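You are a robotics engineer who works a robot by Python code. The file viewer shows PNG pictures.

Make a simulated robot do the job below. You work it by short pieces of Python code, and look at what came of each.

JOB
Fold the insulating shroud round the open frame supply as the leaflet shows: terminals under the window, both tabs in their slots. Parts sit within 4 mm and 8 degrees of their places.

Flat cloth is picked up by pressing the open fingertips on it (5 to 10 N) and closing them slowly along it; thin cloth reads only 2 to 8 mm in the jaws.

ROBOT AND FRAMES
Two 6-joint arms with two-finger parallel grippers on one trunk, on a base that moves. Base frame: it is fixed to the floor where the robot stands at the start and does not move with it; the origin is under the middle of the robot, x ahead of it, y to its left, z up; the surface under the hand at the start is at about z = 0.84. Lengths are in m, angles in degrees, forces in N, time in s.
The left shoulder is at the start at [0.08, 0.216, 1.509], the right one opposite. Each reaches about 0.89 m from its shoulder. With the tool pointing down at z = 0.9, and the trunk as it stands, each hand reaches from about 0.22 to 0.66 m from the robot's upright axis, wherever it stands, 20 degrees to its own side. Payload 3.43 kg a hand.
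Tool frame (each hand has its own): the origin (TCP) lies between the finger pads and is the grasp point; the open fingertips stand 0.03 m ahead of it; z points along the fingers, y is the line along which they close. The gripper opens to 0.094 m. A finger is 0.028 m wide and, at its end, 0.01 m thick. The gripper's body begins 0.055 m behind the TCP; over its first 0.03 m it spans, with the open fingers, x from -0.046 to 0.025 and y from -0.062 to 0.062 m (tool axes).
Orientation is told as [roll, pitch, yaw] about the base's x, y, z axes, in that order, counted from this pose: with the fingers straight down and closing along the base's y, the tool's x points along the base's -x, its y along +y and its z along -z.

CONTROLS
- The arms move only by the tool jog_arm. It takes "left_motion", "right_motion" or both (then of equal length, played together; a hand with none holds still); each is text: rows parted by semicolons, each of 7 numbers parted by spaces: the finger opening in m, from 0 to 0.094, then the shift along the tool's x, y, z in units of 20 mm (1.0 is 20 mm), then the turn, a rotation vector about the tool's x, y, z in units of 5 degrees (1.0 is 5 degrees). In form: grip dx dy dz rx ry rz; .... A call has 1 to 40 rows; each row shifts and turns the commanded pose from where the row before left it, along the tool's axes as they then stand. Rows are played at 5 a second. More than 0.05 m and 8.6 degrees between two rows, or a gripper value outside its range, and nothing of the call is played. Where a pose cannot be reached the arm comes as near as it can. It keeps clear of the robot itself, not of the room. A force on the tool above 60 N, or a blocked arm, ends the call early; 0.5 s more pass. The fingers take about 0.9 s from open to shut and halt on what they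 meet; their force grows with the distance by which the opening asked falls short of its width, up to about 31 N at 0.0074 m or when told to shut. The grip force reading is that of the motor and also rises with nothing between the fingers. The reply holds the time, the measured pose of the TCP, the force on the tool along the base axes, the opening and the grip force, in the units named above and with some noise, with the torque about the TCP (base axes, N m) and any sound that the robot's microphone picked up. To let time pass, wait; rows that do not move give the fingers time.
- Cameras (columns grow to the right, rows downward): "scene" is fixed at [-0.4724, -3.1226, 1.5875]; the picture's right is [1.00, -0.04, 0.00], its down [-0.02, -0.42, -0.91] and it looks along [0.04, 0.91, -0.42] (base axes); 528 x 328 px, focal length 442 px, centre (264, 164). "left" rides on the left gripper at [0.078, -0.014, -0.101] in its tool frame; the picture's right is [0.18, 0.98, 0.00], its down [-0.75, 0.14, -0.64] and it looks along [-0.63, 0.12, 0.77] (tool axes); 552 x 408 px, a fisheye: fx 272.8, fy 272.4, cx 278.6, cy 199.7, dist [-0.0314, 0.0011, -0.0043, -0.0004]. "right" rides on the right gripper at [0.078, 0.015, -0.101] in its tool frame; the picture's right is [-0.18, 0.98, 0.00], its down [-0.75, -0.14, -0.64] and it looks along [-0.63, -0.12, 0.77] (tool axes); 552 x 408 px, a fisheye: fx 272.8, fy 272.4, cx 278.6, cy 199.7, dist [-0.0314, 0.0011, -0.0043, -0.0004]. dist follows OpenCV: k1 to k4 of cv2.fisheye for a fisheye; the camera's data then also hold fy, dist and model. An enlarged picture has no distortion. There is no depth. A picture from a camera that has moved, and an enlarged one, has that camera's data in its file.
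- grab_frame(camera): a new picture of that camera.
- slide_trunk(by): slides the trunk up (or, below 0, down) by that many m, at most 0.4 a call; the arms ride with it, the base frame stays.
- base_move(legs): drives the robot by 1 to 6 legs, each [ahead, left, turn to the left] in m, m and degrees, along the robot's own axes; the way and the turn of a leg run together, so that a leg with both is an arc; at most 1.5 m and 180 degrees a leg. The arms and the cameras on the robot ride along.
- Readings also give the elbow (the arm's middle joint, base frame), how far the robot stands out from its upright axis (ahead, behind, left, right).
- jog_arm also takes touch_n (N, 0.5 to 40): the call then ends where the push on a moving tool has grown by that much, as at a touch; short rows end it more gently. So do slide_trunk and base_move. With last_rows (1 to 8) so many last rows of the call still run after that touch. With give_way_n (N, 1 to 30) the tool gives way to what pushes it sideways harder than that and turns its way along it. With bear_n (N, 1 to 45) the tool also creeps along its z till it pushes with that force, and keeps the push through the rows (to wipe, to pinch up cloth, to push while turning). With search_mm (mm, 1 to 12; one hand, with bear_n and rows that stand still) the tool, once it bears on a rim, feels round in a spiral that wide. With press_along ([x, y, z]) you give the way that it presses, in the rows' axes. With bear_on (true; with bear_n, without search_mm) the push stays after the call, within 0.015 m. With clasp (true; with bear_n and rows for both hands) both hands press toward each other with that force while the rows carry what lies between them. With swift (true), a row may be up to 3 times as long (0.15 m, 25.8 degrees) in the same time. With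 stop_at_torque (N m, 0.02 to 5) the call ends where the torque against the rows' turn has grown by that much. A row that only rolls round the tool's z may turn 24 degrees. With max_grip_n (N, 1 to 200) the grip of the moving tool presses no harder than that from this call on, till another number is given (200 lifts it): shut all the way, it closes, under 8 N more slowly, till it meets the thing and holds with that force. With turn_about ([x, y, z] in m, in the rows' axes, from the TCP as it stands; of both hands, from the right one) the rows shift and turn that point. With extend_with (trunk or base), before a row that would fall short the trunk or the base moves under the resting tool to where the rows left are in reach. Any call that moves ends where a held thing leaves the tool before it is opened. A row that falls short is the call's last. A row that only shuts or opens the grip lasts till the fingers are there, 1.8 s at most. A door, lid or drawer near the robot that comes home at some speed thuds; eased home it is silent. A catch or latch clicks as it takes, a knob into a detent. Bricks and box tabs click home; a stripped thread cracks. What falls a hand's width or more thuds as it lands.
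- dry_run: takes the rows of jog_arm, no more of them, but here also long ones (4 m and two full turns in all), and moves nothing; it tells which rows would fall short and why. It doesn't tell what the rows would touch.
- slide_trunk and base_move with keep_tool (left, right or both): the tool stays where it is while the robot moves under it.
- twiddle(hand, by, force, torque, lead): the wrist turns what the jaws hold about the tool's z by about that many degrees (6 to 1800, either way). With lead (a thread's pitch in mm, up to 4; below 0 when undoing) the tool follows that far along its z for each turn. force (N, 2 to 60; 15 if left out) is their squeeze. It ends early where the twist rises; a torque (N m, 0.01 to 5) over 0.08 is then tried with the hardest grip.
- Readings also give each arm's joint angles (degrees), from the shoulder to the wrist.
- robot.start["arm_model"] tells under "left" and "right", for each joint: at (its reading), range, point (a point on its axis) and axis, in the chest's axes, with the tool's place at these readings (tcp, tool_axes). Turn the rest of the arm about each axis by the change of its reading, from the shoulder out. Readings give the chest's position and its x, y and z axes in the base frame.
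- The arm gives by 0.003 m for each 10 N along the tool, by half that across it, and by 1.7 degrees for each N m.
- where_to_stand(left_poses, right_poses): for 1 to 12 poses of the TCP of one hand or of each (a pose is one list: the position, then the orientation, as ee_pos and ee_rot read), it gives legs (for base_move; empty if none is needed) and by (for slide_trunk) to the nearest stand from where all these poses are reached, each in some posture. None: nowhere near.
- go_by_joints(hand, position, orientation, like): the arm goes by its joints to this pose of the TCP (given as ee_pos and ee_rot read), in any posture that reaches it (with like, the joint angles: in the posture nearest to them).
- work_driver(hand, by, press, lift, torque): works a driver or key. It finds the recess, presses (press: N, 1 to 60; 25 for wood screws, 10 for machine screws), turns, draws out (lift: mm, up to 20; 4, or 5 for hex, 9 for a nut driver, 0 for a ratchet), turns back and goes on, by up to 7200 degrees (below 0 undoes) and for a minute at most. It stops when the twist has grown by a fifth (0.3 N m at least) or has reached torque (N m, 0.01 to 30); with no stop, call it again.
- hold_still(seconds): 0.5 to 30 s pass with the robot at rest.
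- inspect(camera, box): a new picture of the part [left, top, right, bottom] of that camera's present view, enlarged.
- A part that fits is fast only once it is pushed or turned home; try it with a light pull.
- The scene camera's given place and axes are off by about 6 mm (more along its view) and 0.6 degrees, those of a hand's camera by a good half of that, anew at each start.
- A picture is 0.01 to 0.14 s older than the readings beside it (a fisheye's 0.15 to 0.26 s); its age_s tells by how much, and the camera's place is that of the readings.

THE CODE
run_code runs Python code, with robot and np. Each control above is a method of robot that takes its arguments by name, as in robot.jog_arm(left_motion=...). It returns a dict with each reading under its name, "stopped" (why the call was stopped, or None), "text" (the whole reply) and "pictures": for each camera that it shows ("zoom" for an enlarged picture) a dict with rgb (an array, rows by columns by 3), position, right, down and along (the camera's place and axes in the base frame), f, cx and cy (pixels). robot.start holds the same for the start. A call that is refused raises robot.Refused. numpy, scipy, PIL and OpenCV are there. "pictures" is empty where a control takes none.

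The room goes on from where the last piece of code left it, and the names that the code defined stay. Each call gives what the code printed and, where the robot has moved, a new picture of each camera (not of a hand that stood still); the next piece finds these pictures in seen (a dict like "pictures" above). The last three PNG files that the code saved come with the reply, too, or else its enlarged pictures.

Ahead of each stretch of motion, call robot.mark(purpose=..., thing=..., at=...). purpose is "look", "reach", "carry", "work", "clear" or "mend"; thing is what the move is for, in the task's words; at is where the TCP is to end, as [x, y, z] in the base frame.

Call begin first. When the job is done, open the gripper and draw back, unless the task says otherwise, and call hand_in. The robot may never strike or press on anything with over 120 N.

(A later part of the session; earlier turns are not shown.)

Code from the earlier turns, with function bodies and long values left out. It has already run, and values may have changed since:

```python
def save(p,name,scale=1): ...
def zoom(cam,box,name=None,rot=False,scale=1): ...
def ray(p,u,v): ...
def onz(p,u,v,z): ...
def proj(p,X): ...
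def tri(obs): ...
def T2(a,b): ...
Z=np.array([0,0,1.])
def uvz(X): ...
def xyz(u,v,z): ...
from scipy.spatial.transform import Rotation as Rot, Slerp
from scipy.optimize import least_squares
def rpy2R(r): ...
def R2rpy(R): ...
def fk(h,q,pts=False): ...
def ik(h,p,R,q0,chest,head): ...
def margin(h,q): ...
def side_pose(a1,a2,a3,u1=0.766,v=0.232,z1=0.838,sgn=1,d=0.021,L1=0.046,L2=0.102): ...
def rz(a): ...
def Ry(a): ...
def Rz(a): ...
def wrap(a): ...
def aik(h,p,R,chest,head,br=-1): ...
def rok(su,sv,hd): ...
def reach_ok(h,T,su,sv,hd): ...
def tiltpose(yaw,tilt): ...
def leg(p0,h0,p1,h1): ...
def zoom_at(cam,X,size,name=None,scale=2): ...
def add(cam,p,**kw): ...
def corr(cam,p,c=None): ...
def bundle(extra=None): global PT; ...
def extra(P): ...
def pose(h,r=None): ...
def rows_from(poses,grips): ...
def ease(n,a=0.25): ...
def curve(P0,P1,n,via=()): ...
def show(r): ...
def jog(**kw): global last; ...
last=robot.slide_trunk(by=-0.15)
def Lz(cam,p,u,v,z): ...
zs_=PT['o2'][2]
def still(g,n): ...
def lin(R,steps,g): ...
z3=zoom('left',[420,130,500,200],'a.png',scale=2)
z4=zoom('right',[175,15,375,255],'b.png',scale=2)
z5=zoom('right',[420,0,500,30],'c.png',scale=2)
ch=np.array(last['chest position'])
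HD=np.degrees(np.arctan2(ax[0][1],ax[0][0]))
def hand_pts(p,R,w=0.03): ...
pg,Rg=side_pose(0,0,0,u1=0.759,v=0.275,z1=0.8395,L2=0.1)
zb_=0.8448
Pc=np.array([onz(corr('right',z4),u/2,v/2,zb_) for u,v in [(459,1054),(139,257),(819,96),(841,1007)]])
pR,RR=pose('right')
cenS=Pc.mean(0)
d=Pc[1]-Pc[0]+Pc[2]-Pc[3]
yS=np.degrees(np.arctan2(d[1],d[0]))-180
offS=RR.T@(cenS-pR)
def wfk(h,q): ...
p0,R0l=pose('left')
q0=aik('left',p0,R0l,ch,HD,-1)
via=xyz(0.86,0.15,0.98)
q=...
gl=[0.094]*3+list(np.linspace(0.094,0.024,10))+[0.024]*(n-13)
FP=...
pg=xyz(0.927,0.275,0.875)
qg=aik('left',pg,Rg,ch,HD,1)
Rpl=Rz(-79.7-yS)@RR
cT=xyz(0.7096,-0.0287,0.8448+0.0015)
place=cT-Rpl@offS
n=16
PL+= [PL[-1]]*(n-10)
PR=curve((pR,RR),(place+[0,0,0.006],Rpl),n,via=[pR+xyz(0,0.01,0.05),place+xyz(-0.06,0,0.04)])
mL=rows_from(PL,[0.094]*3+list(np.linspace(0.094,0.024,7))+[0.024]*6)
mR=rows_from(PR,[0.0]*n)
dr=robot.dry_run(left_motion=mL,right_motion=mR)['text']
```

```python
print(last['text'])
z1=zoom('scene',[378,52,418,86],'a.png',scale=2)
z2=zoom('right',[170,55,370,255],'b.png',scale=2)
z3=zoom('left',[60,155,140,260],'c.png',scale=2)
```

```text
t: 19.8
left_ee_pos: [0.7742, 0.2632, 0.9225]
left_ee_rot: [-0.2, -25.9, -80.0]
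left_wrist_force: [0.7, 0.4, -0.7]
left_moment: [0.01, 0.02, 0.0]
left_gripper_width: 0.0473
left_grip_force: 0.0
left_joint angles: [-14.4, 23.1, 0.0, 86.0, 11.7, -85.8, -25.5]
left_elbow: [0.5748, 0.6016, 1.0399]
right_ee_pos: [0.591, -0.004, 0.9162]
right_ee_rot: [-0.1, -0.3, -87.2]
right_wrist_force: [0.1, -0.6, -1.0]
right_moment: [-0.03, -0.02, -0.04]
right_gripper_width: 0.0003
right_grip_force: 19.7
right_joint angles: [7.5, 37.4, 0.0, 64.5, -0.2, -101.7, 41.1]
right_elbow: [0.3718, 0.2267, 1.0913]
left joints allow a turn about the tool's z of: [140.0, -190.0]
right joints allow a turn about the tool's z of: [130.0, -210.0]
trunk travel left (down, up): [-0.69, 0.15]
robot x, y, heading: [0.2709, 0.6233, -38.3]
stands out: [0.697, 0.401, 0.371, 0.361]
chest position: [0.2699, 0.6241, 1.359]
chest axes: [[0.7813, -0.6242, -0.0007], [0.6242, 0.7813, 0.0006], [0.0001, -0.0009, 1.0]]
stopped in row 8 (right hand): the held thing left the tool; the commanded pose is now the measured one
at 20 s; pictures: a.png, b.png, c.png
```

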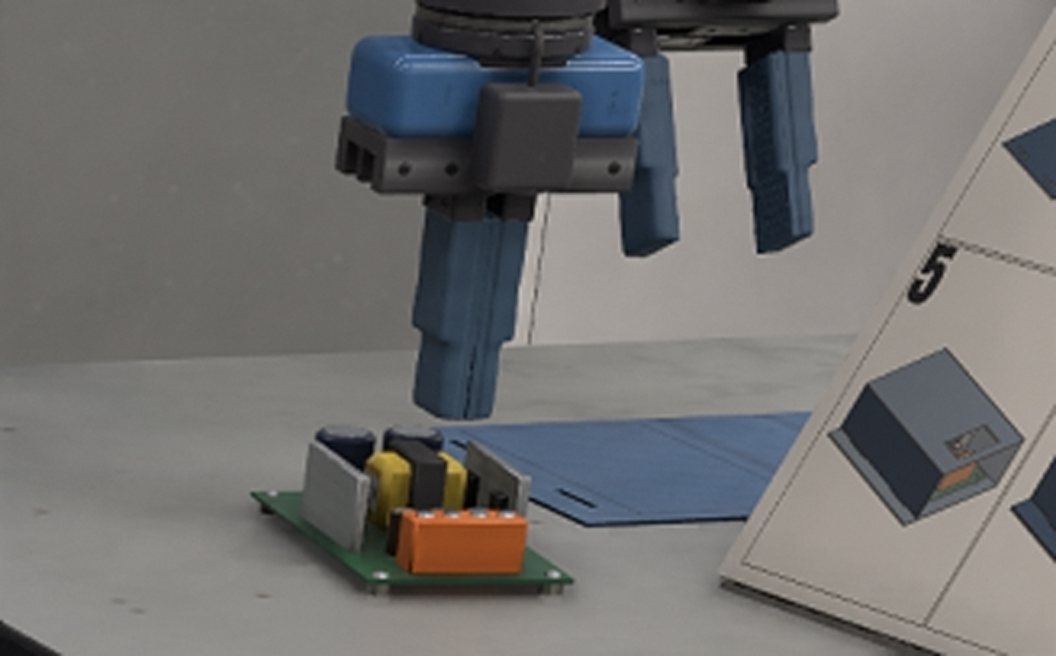

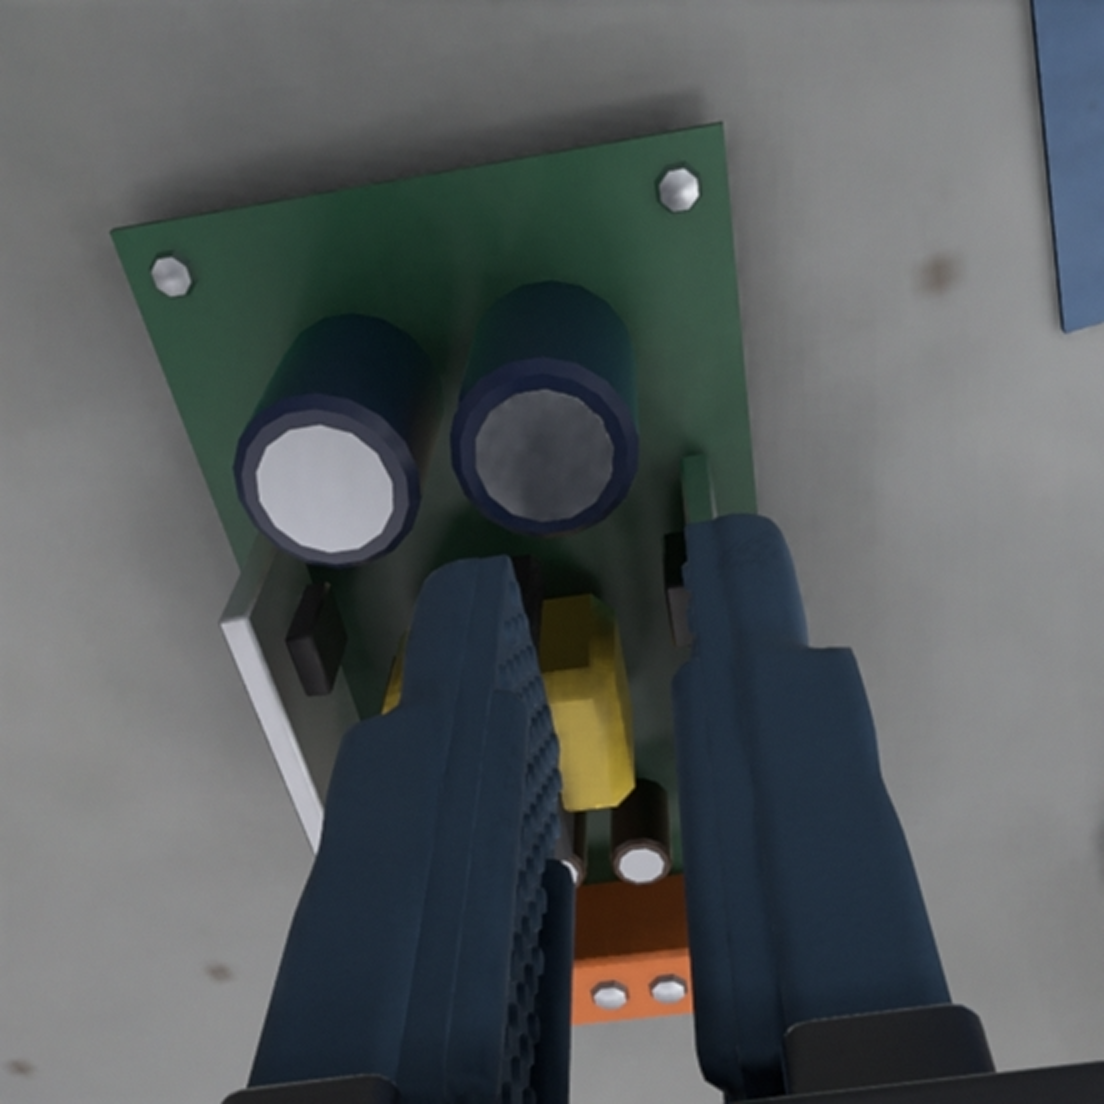

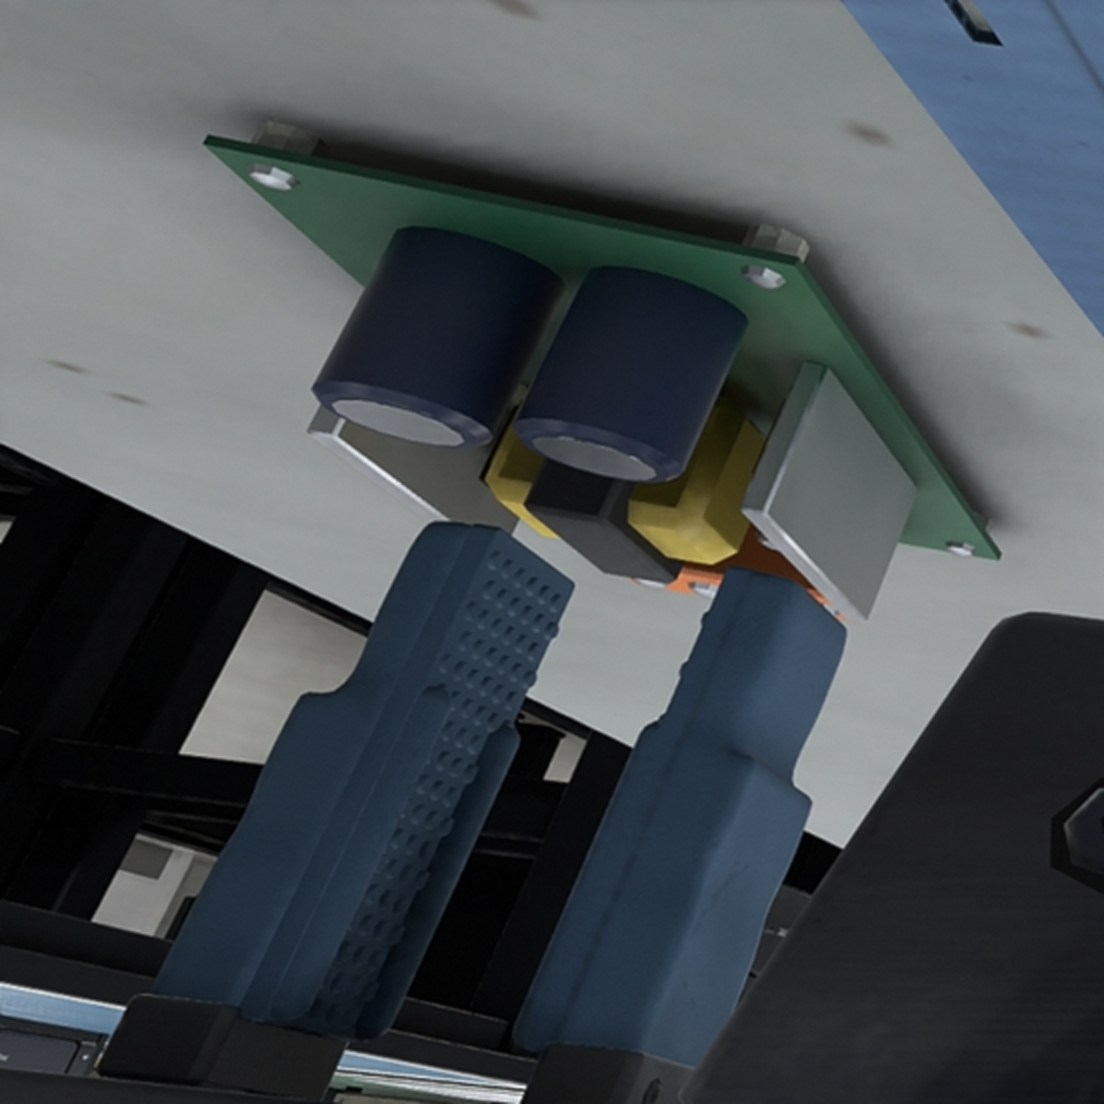

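```python
a=Lz('right',z2,110,233,zb_); b=Lz('right',z2,722,124,zb_); print(a,b,np.linalg.norm(a-b),'t0',Lz('right',z2,938,273,0.8387))
print(Lz('left',z3,203,143,zb_),Lz('left',z3,795,265,zb_),Lz('left',z3,998,560,zb_),'t0',Lz('left',z3,1028,329,0.8387),'t1',Lz('left',z3,867,132,0.8387),uvz(PT['t0']),uvz(PT['t1']))
e=(b-a)/np.linalg.norm(b-a); nn=np.array([e[1],-e[0],0]); c=(a+b)/2+nn*0.07; print(c,np.degrees(np.arctan2(e[1],e[0])))
```

```text
[ 0.5316 -0.0564  0.8448] [ 0.6071 -0.0679  0.8448] 0.07632779132476517 t0 [ 0.6298 -0.0949  0.8387]
[ 0.5273 -0.0575  0.8448] [ 0.603  -0.0692  0.8448] [ 0.5809 -0.2061  0.8448] t0 [ 0.626  -0.0947  0.8387] t1 [ 0.6267 -0.0338  0.8387] [ 0.6287 -0.0957  0.8385] [ 0.6297 -0.0341  0.8383]
[ 0.5588 -0.1313  0.8448] -8.694391180431477
at 20 s; pictures: none, as the robot has not moved
```

```python
pick=xyz(0.5577,-0.132,0.8775); Rp=rpy2R([0,0,-88.6])
robot.mark(purpose='mend',thing='open frame supply: grip it again',at=pick.round(3).tolist())
PR=curve(pose('right'),(pick+[0,0,0.034],Rp),6); PR+=[PR[-1]]
jog(right_motion=rows_from(PR,[0.084]*7))
if last['right_gripper_width']>0.08:
    PR=curve(PR[-1],(pick,Rp),4); PR+=[PR[-1]]
    jog(right_motion=rows_from(PR,[0.084]*5))
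z4=zoom('right',[175,15,375,255],'b.png',scale=2)
z3=zoom('left',[65,160,130,235],'c.png',scale=2)
```

```text
t 21.4 stopped None chest z 1.3577
left uvz [0.8088 0.1229 0.9237] rot [-0.2, -25.9, -80.0] F(uvz) [ 0.83 -0.45  0.  ] M [0.   0.   0.03] w 0.0473 g 0.1 q [-14.4, 23.1, 0.0, 86.0, 11.6, -85.8, -25.5]
right uvz [ 0.5556 -0.1317  0.9124] rot [-0.2, -0.1, -88.7] F(uvz) [0.53 0.11 1.  ] M [ 0.001 -0.051  0.03 ] w 0.0843 g 0.0 q [10.8, 38.9, 0.0, 60.9, -0.2, -99.9, 39.1]
  > right joints allow a turn about the tool's z of: [130.0, -210.0]
t 22.6 stopped None chest z 1.3577
left uvz [0.8088 0.1229 0.9237] rot [-0.2, -25.9, -80.0] F(uvz) [ 0.64  0.19 -0.5 ] M [0.015 0.028 0.   ] w 0.0473 g 0.1 q [-14.4, 23.1, 0.0, 86.0, 11.6, -85.8, -25.5]
right uvz [ 0.5561 -0.1303  0.8772] rot [-0.2, 0.0, -88.7] F(uvz) [-0.9   0.67  0.6 ] M [-0.031 -0.005 -0.02 ] w 0.0843 g 0.0 q [10.8, 38.9, 0.0, 54.7, -0.2, -93.7, 39.2]
  > right joints allow a turn about the tool's z of: [130.0, -210.0]
at 23 s; pictures: scene, right, b.png, c.png
```

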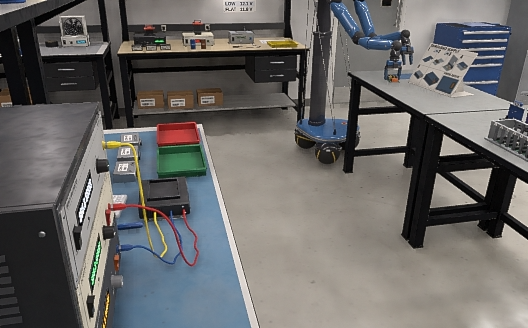

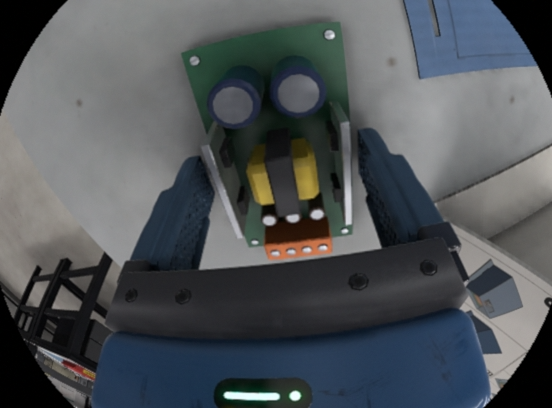

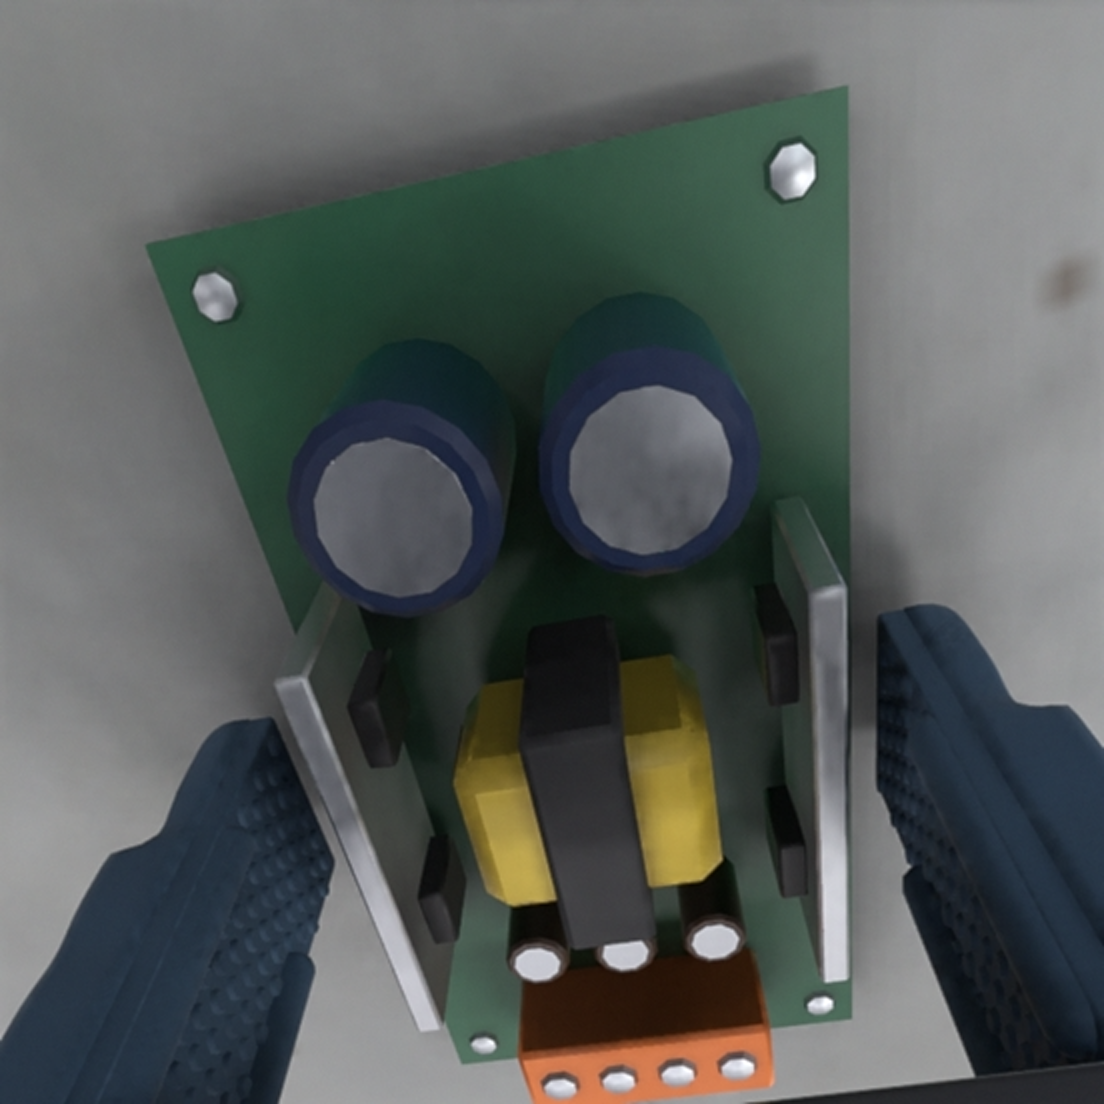

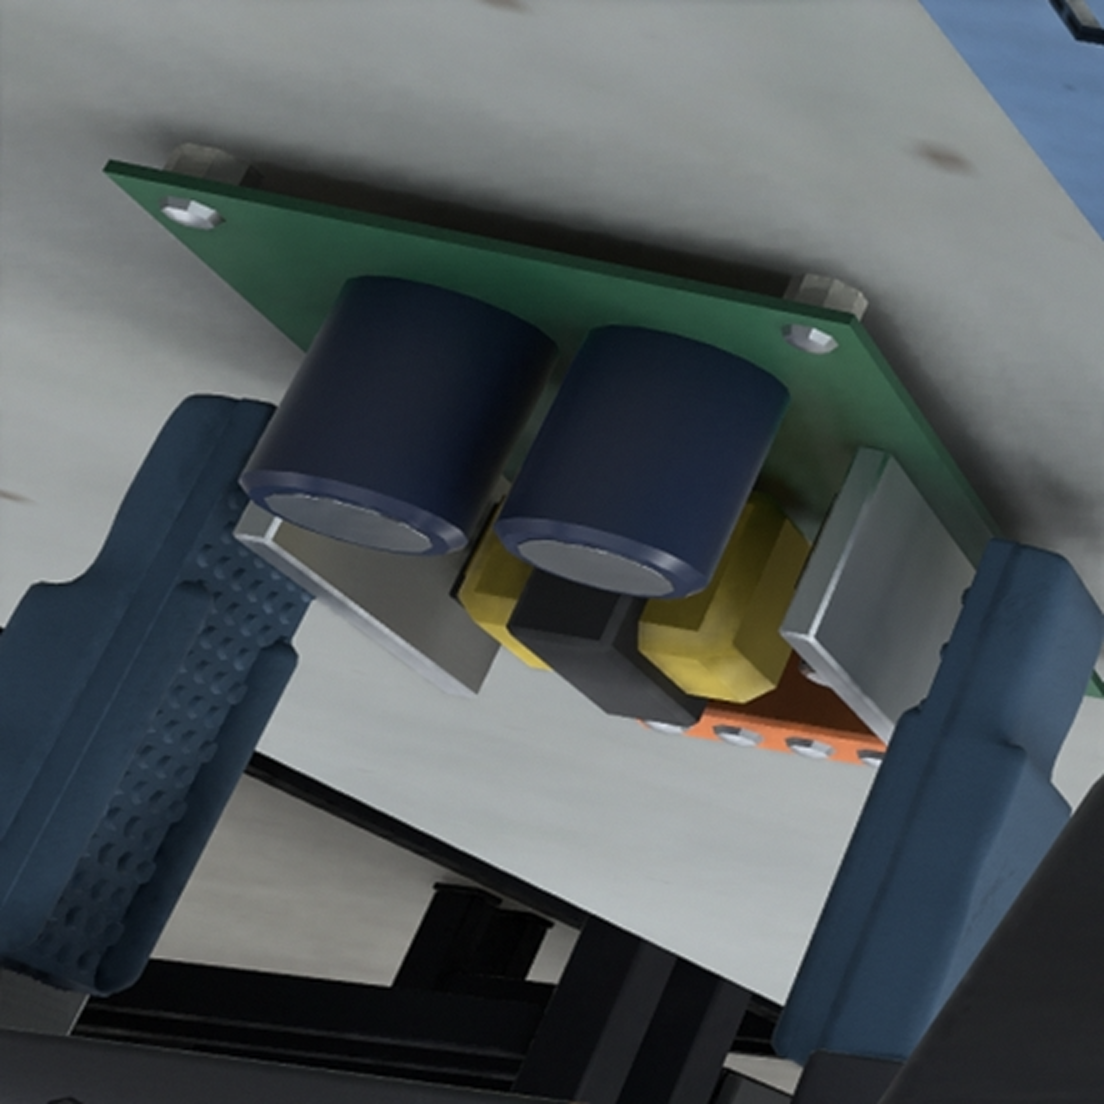

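```python
jog(right_motion=still(0.060,4))
def sample(h,n):
    global last
    for i in range(n):
        last=robot.hold_still(seconds=0.5); print(uvz(np.array(last[h+'_wrist_force'])).round(1),uvz(np.array(last[h+'_moment'])).round(2),last[h+'_gripper_width'],last[h+'_grip_force'],'mean',uvz(np.array(last[h+'_mean force'])).round(2),last[h+'_ee_rot'])
sample('right',3)
```

```text
t 24.0 stopped None chest z 1.3578
left uvz [0.809  0.1233 0.9237] rot [-0.2, -25.9, -80.0] F(uvz) [-0.2   0.04 -0.2 ] M [0.045 0.022 0.01 ] w 0.0473 g 0.1 q [-14.4, 23.1, 0.0, 85.9, 11.6, -85.8, -25.5]
right uvz [ 0.5572 -0.1317  0.8789] rot [0.2, -0.2, -88.6] F(uvz) [2.72 0.43 1.7 ] M [ 0.046  0.032 -0.06 ] w 0.0638 g 15.5 q [10.9, 38.6, 0.0, 55.5, 0.1, -93.9, 39.2]
  > left_mean force: [-0.02, 0.02, -0.2]
  > right_mean force: [1.0, -0.09, 1.99]
  > right joints allow a turn about the tool's z of: [130.0, -210.0]
[ 1.3 -0.4  3.6] [-0.23  0.14  0.02] 0.0638 15.5 mean [ 1.87 -0.58  2.7 ] [0.3, -0.1, -88.7]
[ 1.5 -0.9  2.7] [-0.04  0.07 -0.03] 0.0638 15.1 mean [1.66 0.16 2.95] [0.3, -0.2, -88.7]
[ 2.4 -0.5  3.2] [ 0.25  0.06 -0.05] 0.0638 15.9 mean [ 1.76 -0.12  3.42] [0.3, -0.2, -88.7]
at 26 s; pictures: scene, right
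```

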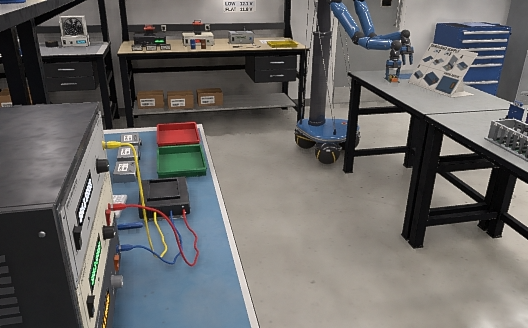

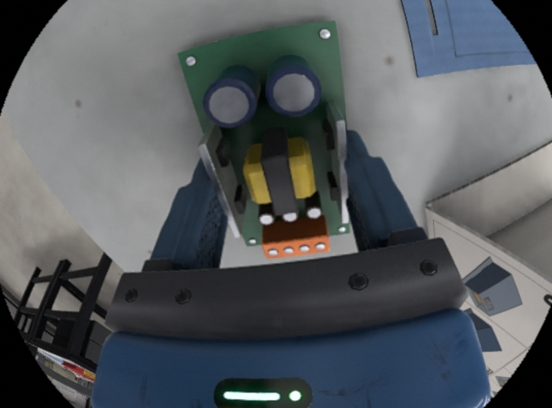

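```python
za0=zoom('right',[175,15,375,255])
Rr=pose('right')[1]
robot.mark(purpose='carry',thing='open frame supply',at=place.round(3).tolist())
jog(right_motion=lin(Rr,[0.002*Z,0.003*Z,0.002*Z],0.060))
za1=zoom('right',[175,15,375,255]); zb1=zoom('left',[65,160,130,235])
sample('right',2)
za2=zoom('right',[175,15,375,255]); zb2=zoom('left',[65,160,130,235])
save(np.hstack([za0['rgb'],za1['rgb'],za2['rgb']]),'a.png'); save(np.hstack([z3['rgb'],zb1['rgb'],zb2['rgb']]),'b.png')
```

```text
t 26.6 stopped None chest z 1.3577
left uvz [0.8088 0.1227 0.9237] rot [-0.2, -25.9, -80.0] F(uvz) [-0.06  0.21 -0.2 ] M [-0.013 -0.018 -0.01 ] w 0.0473 g 0.0 q [-14.4, 23.1, 0.0, 86.0, 11.6, -85.8, -25.5]
right uvz [ 0.557  -0.1312  0.8837] rot [0.2, 0.0, -88.6] F(uvz) [ 0.07  0.39 -2.4 ] M [-0.016  0.023  0.01 ] w 0.0638 g 15.6 q [10.8, 38.5, 0.0, 56.7, 0.0, -95.0, 39.2]
  > right joints allow a turn about the tool's z of: [130.0, -210.0]
[-0.4 -0.6 -2.4] [0. 0. 0.] 0.0638 15.5 mean [-0.05  0.23 -1.89] [0.2, 0.0, -88.6]
[-0.6  0.  -2.8] [0.02 0.01 0.  ] 0.0638 14.9 mean [-0.19  0.   -2.23] [0.2, 0.0, -88.6]
at 28 s; pictures: scene, right, a.png, b.png
```

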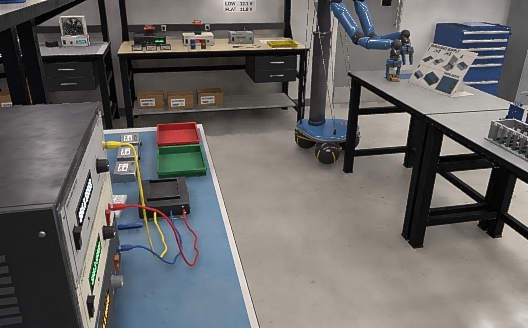

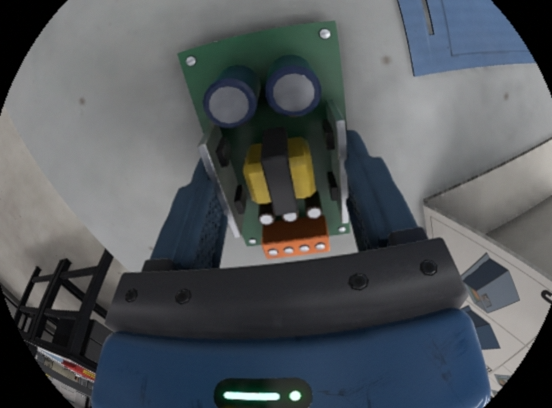

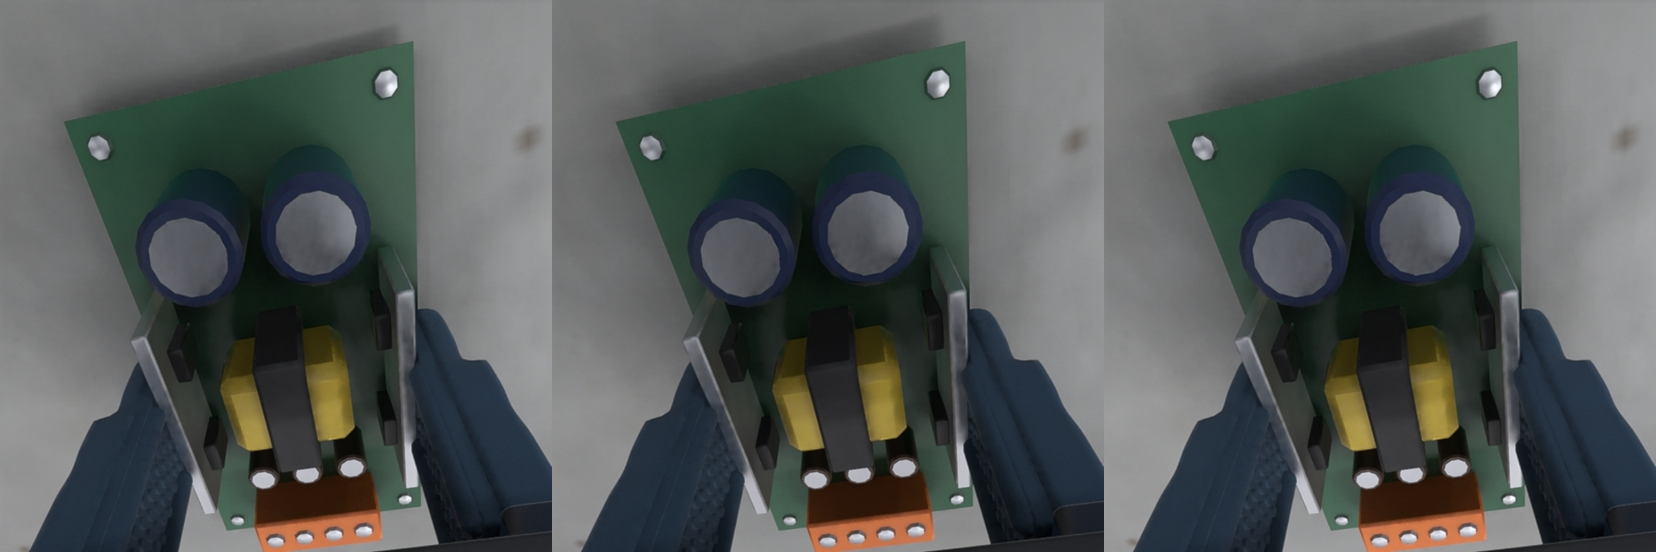

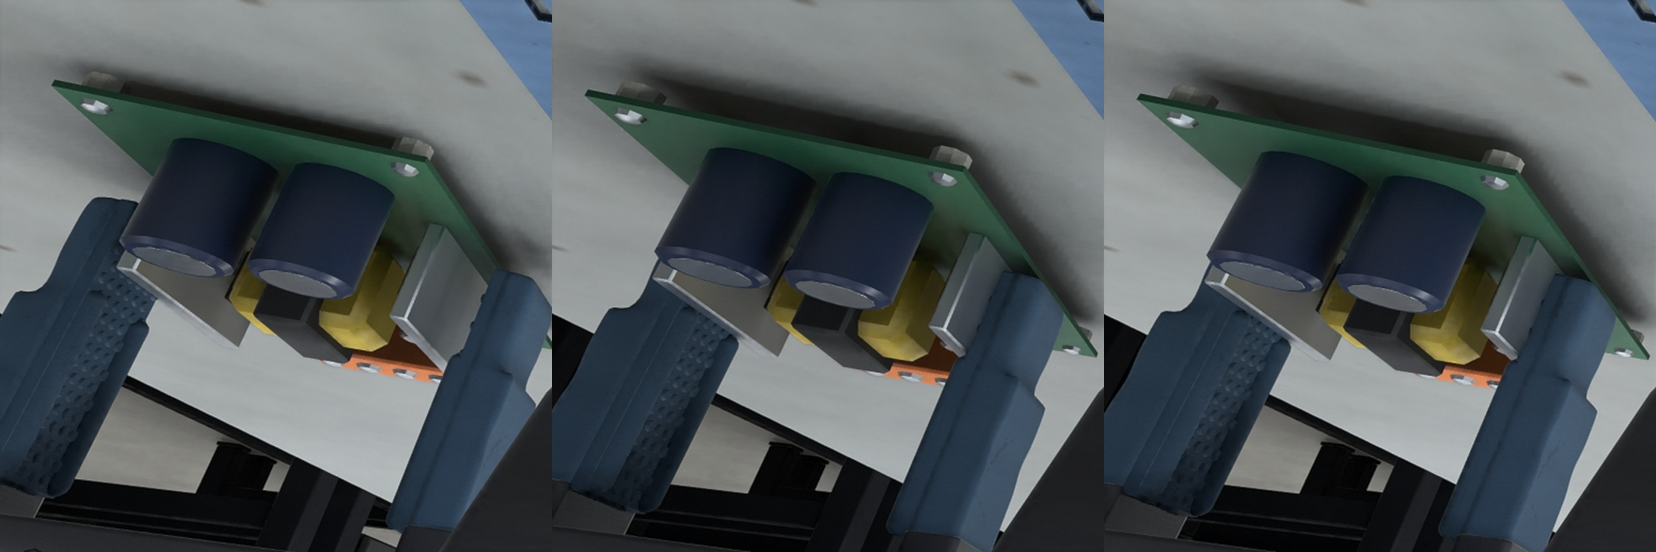

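```python
def fit_rect(cam,p,px,model,x0):
    c=corr(cam,p)
    def f(x): R=Rot.from_rotvec(x[3:]).as_matrix(); return np.concatenate([proj(c,xyz(*(x[:3]+R@np.array(m))))-np.array(q) for m,q in zip(model,px)])
    s=least_squares(f,np.r_[x0,0,0,0]); return s.x[:3],np.degrees(s.x[3:]),np.abs(s.fun).max()
PCB=[(-.038,-.07,0),(-.038,.07,0),(.038,.07,0),(.038,-.07,0)]
c_,r_,e_=fit_rect('right',za2,[(226,531),(64,122),(413,41),(421,506)],PCB,[0.557,-0.131,0.85]); print(c_,r_,e_)
pR,RR=pose('right'); offS=RR.T@(xyz(*c_)-pR); print(offS,uvz(pR))
Rpl=Rz(0.1-r_[2])@RR; cT=xyz(0.7098,-0.0285,0); place=cT-Rpl@offS; place[2]=pR[2]+0.001
n=20
PL=curve(pose('left'),(xyz(0.82,0.19,0.935),tiltpose(-79.8,28)),8); PL+=[PL[-1]]*(n+2-8)
PR=curve((pR,RR),(place,Rpl),n,via=[(pR+place)/2+xyz(-0.01,0.015,0.004)]); PR+=[PR[-1]]*2
jog(left_motion=rows_from(PL,[0.024]*(n+2)),right_motion=rows_from(PR,[0.060]*(n+2)))
z4=zoom('right',[160,5,380,255],'b.png',scale=2)
z3=zoom_at('left',xyz(0.71,-0.02,0.845),110,'c.png')
```

```text
[ 0.556  -0.1316  0.8508] [ 0.096   0.3957 -8.9297] 0.6021576338995658
[-0.0004 -0.0011  0.0331] [ 0.557  -0.1314  0.8839]
t 32.0 stopped None chest z 1.3577
left uvz [0.8206 0.1904 0.9364] rot [-0.1, -27.8, -79.9] F(uvz) [ 0.59 -1.22 -0.2 ] M [ 0.018 -0.013  0.02 ] w 0.0246 g 0.1 q [-8.7, 14.5, 0.0, 100.6, 14.7, -91.2, -29.3]
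right uvz [ 0.7114 -0.0288  0.8864] rot [0.2, 0.1, -79.7] F(uvz) [-0.03  0.41 -2.9 ] M [0.021 0.006 0.   ] w 0.0638 g 15.5 q [-7.3, 43.2, 0.0, 48.3, 0.3, -91.4, 48.4]
  > left_mean force: [-0.31, -0.07, 0.11]
  > right_mean force: [0.46, 0.02, -2.41]
  > left joints allow a turn about the tool's z of: [140.0, -200.0]
  > right joints allow a turn about the tool's z of: [120.0, -220.0]
at 32 s; pictures: scene, right, left, b.png, c.png
```

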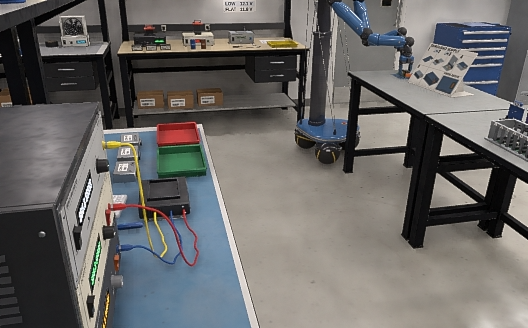

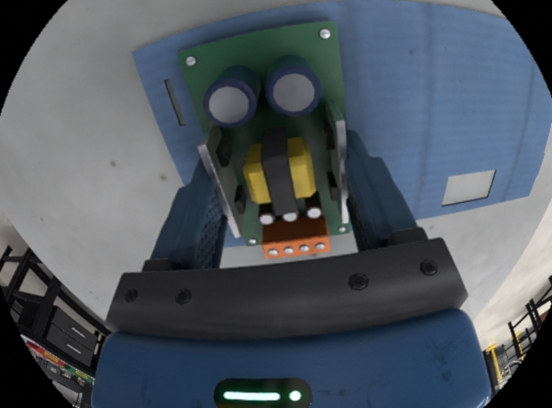

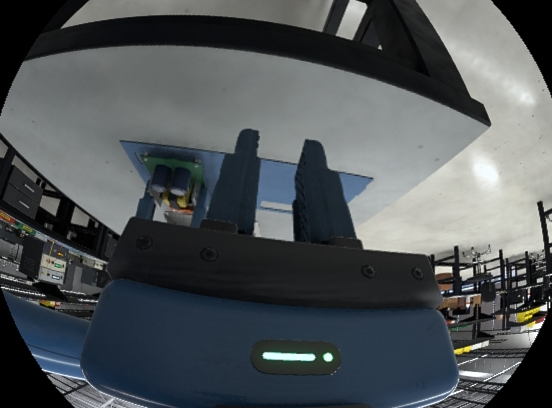

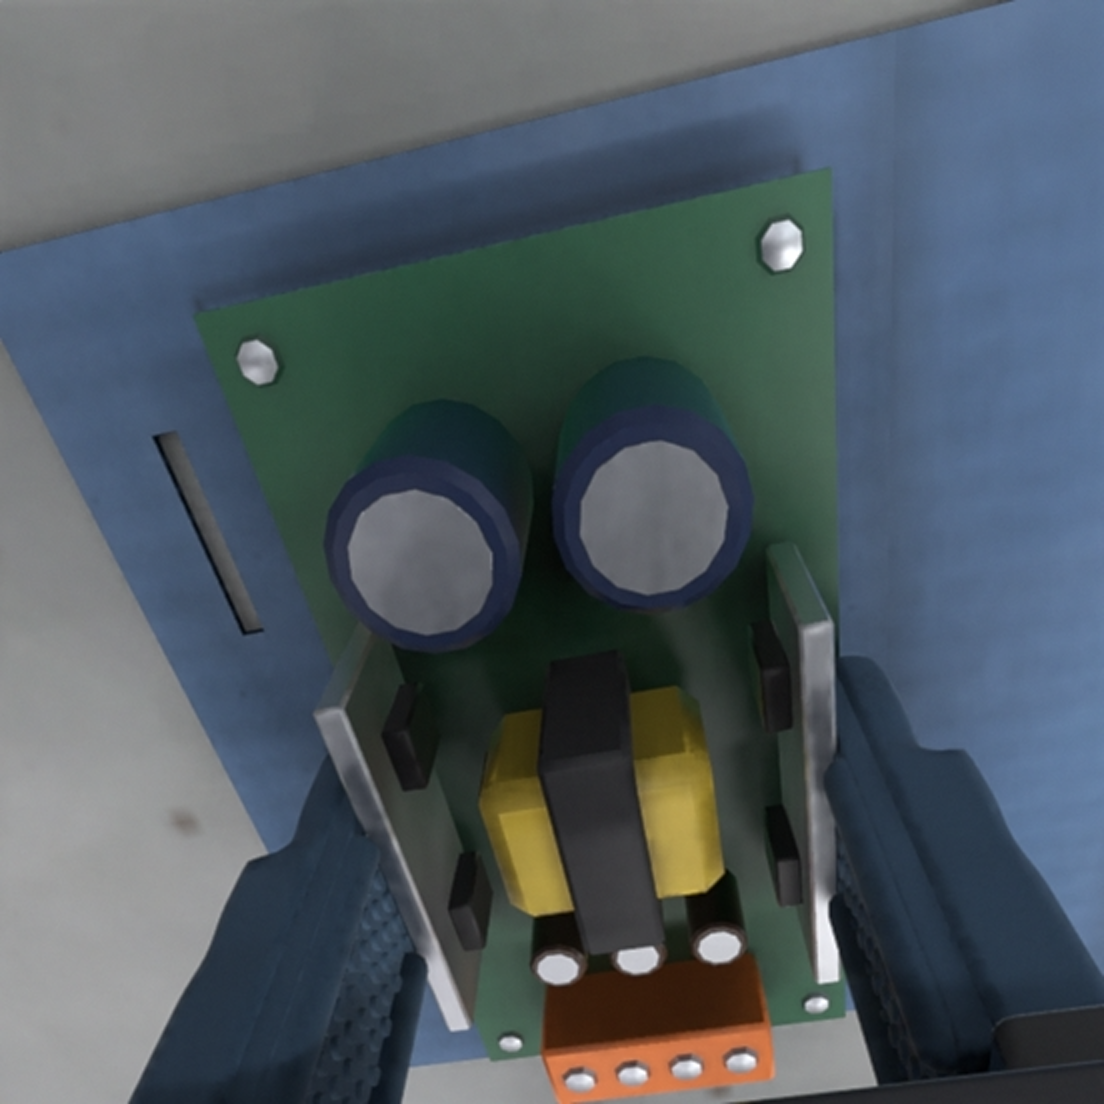

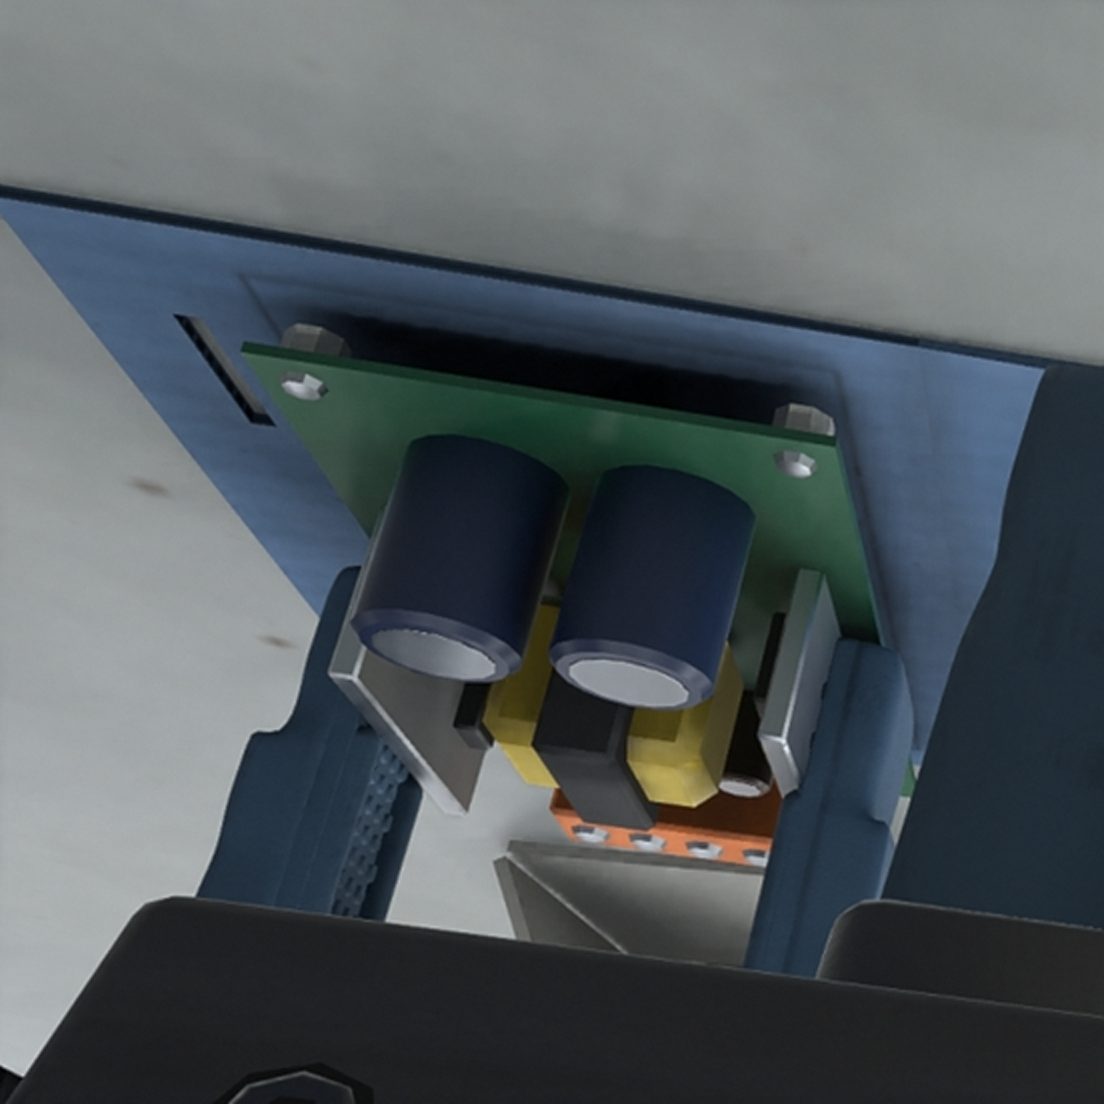

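```python
c_,r_,e_=fit_rect('right',z4,np.array([(492,1061),(194,313),(831,168),(846,1016)])/2,PCB,[0.71,-0.03,0.85]); print(c_,r_,e_)
o1=Lz('right',z4,197,301,zs_);o2=Lz('right',z4,799,159,zs_); print(o1,o2,(o1+o2)/2-[0,0.0705,0])
print('edge',Lz('right',z4,0,255,zs_),Lz('right',z4,1010,2,zs_),Lz('right',z4,420,1067,zs_),'slot',Lz('right',z4,152,436,zs_),Lz('right',z4,244,636,zs_))
```

```text
[ 0.713  -0.0291  0.8511] [ 0.1537  0.0327 -0.0612] 0.5200083884703304
[0.6717 0.0417 0.8402] [0.7494 0.0418 0.8402] [ 0.7106 -0.0288  0.8402]
edge [0.6494 0.0508 0.8402] [0.7731 0.0511 0.8402] [ 0.6536 -0.1101  0.8402] slot [0.6581 0.0279 0.8402] [ 0.6582 -0.0023  0.8402]
at 32 s; pictures: none, as the robot has not moved
```

```python
Rr=pose('right')[1]
jog(right_motion=lin(Rr,[xyz(-0.0014,0.0001,-0.0015),xyz(-0.001,0,-0.002),-0.002*Z,-0.001*Z,0*Z,0*Z,0*Z],0.060))
z4=zoom('right',[150,5,380,255],'b.png',scale=2)
z3=zoom_at('left',xyz(0.71,-0.02,0.845),110,'c.png')
```

```text
t 33.5 stopped None chest z 1.3578
left uvz [0.8202 0.1907 0.9366] rot [-0.1, -27.8, -79.9] F(uvz) [-0.23 -1.28  0.2 ] M [-0.016  0.023  0.03 ] w 0.0246 g 0.1 q [-8.7, 14.5, 0.0, 100.6, 14.7, -91.2, -29.3]
right uvz [ 0.7081 -0.0286  0.8811] rot [0.2, -0.1, -79.9] F(uvz) [-1.95 -1.78  3.2 ] M [-0.188 -0.027 -0.05 ] w 0.0638 g 16.0 q [-7.2, 42.8, 0.0, 48.3, 0.0, -90.8, 48.3]
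  > left_mean force: [0.1, 0.22, 0.22]
  > right_mean force: [-0.38, -1.4, 2.41]
  > right joints allow a turn about the tool's z of: [120.0, -220.0]
at 34 s; pictures: scene, right, b.png, c.png
```

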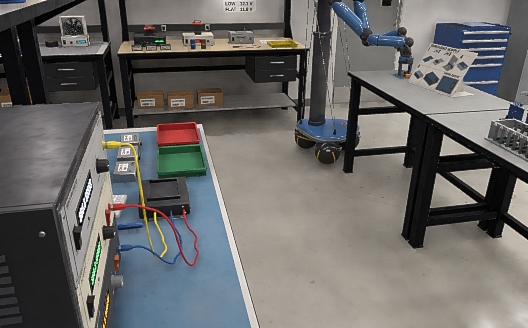

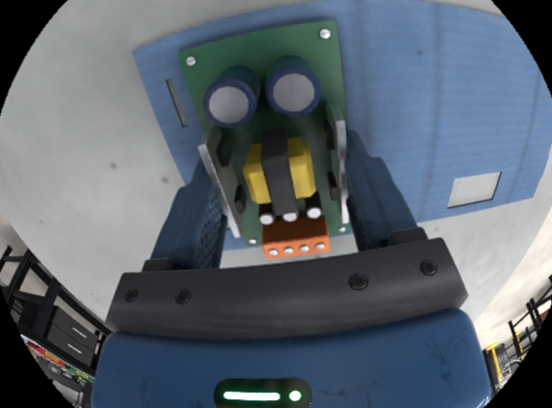

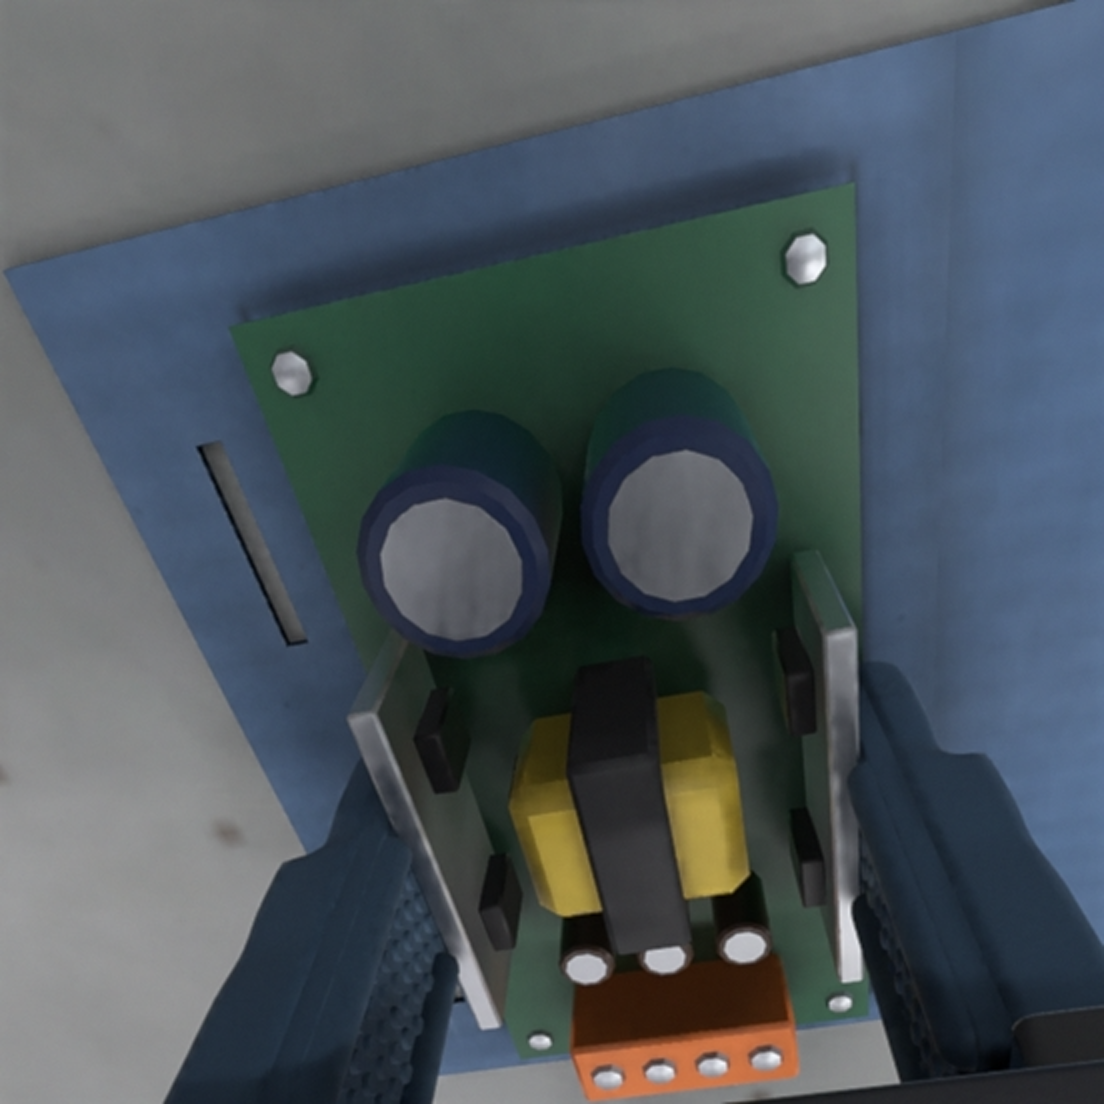

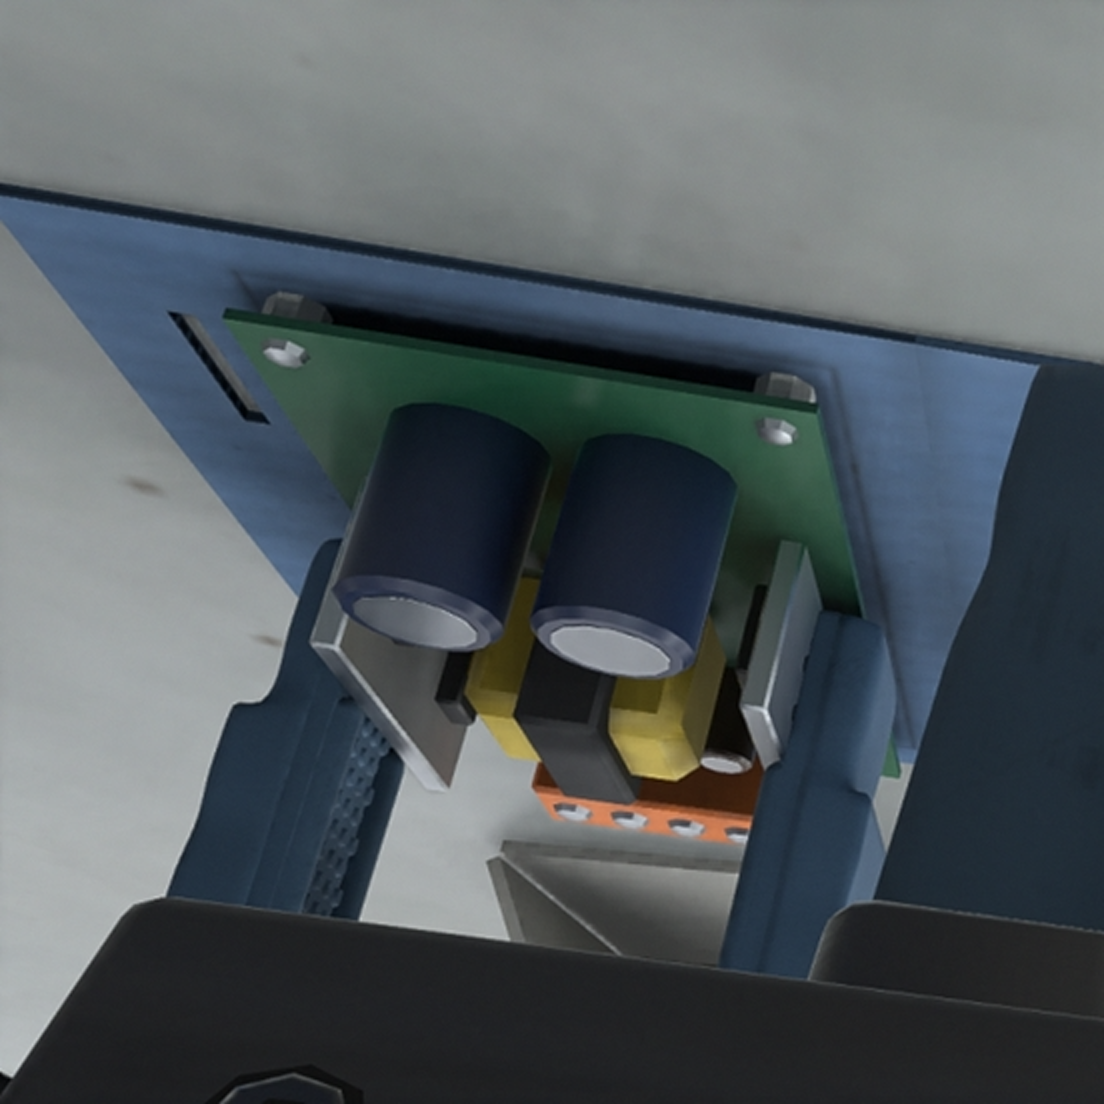

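```python
c_,r_,e_=fit_rect('right',z4,np.array([(521,1059),(229,326),(854,183),(869,1015)])/2,PCB,[0.71,-0.03,0.85]); print(c_,r_,e_,'c1',Lz('right',z4,4,272,zs_),'o1',Lz('right',z4,243,308,zs_))
hook=xyz(0.717,-0.115,0.877); Rh=tiltpose(-79.8,30)
PR=curve(pose('right'),(hook,Rh),10,via=[xyz(0.712,-0.06,0.895),hook+[0,0,0.022]]); PR=[PR[0]]*3+PR+[PR[-1]]
mR=rows_from(PR,[0.094]*14); dr=robot.dry_run(right_motion=mR)['text']; print(dr,aik('right',hook,Rh,ch,HD))
if dr.startswith('every'):
    robot.mark(purpose='reach',thing='far edge of the insulating shroud',at=hook.round(3).tolist())
    jog(right_motion=mR)
    z3=zoom_at('left',xyz(0.72,-0.07,0.85),80,'c.png')
    z1=zoom_at('scene',xyz(0.70,-0.08,0.87),32,'a.png')
```

```text
[ 0.7088 -0.0289  0.8474] [ 0.0095  0.0516 -0.044 ] 0.3434629432080101 c1 [0.6429 0.0514 0.8402] o1 [0.6708 0.0423 0.8402]
every row is in reach [ -8.8525  43.8532   0.      40.4444 -24.7862 -66.0681  56.545 ]
t 38.0 stopped None chest z 1.3577
left uvz [0.8205 0.1906 0.9366] rot [-0.1, -27.8, -79.9] F(uvz) [0.05 0.3  0.  ] M [-0.038  0.017 -0.01 ] w 0.0246 g 0.1 q [-8.7, 14.5, 0.0, 100.6, 14.7, -91.2, -29.3]
right uvz [ 0.7183 -0.1137  0.875 ] rot [-0.5, -30.0, -79.2] F(uvz) [-0.06  0.82  0.8 ] M [ 0.021  0.006 -0.02 ] w 0.0937 g 0.0 q [-9.0, 43.6, 0.0, 40.7, -24.9, -66.3, 56.2]
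  > right joints allow a turn about the tool's z of: [110.0, -220.0]
at 38 s; pictures: scene, right, c.png, a.png
```

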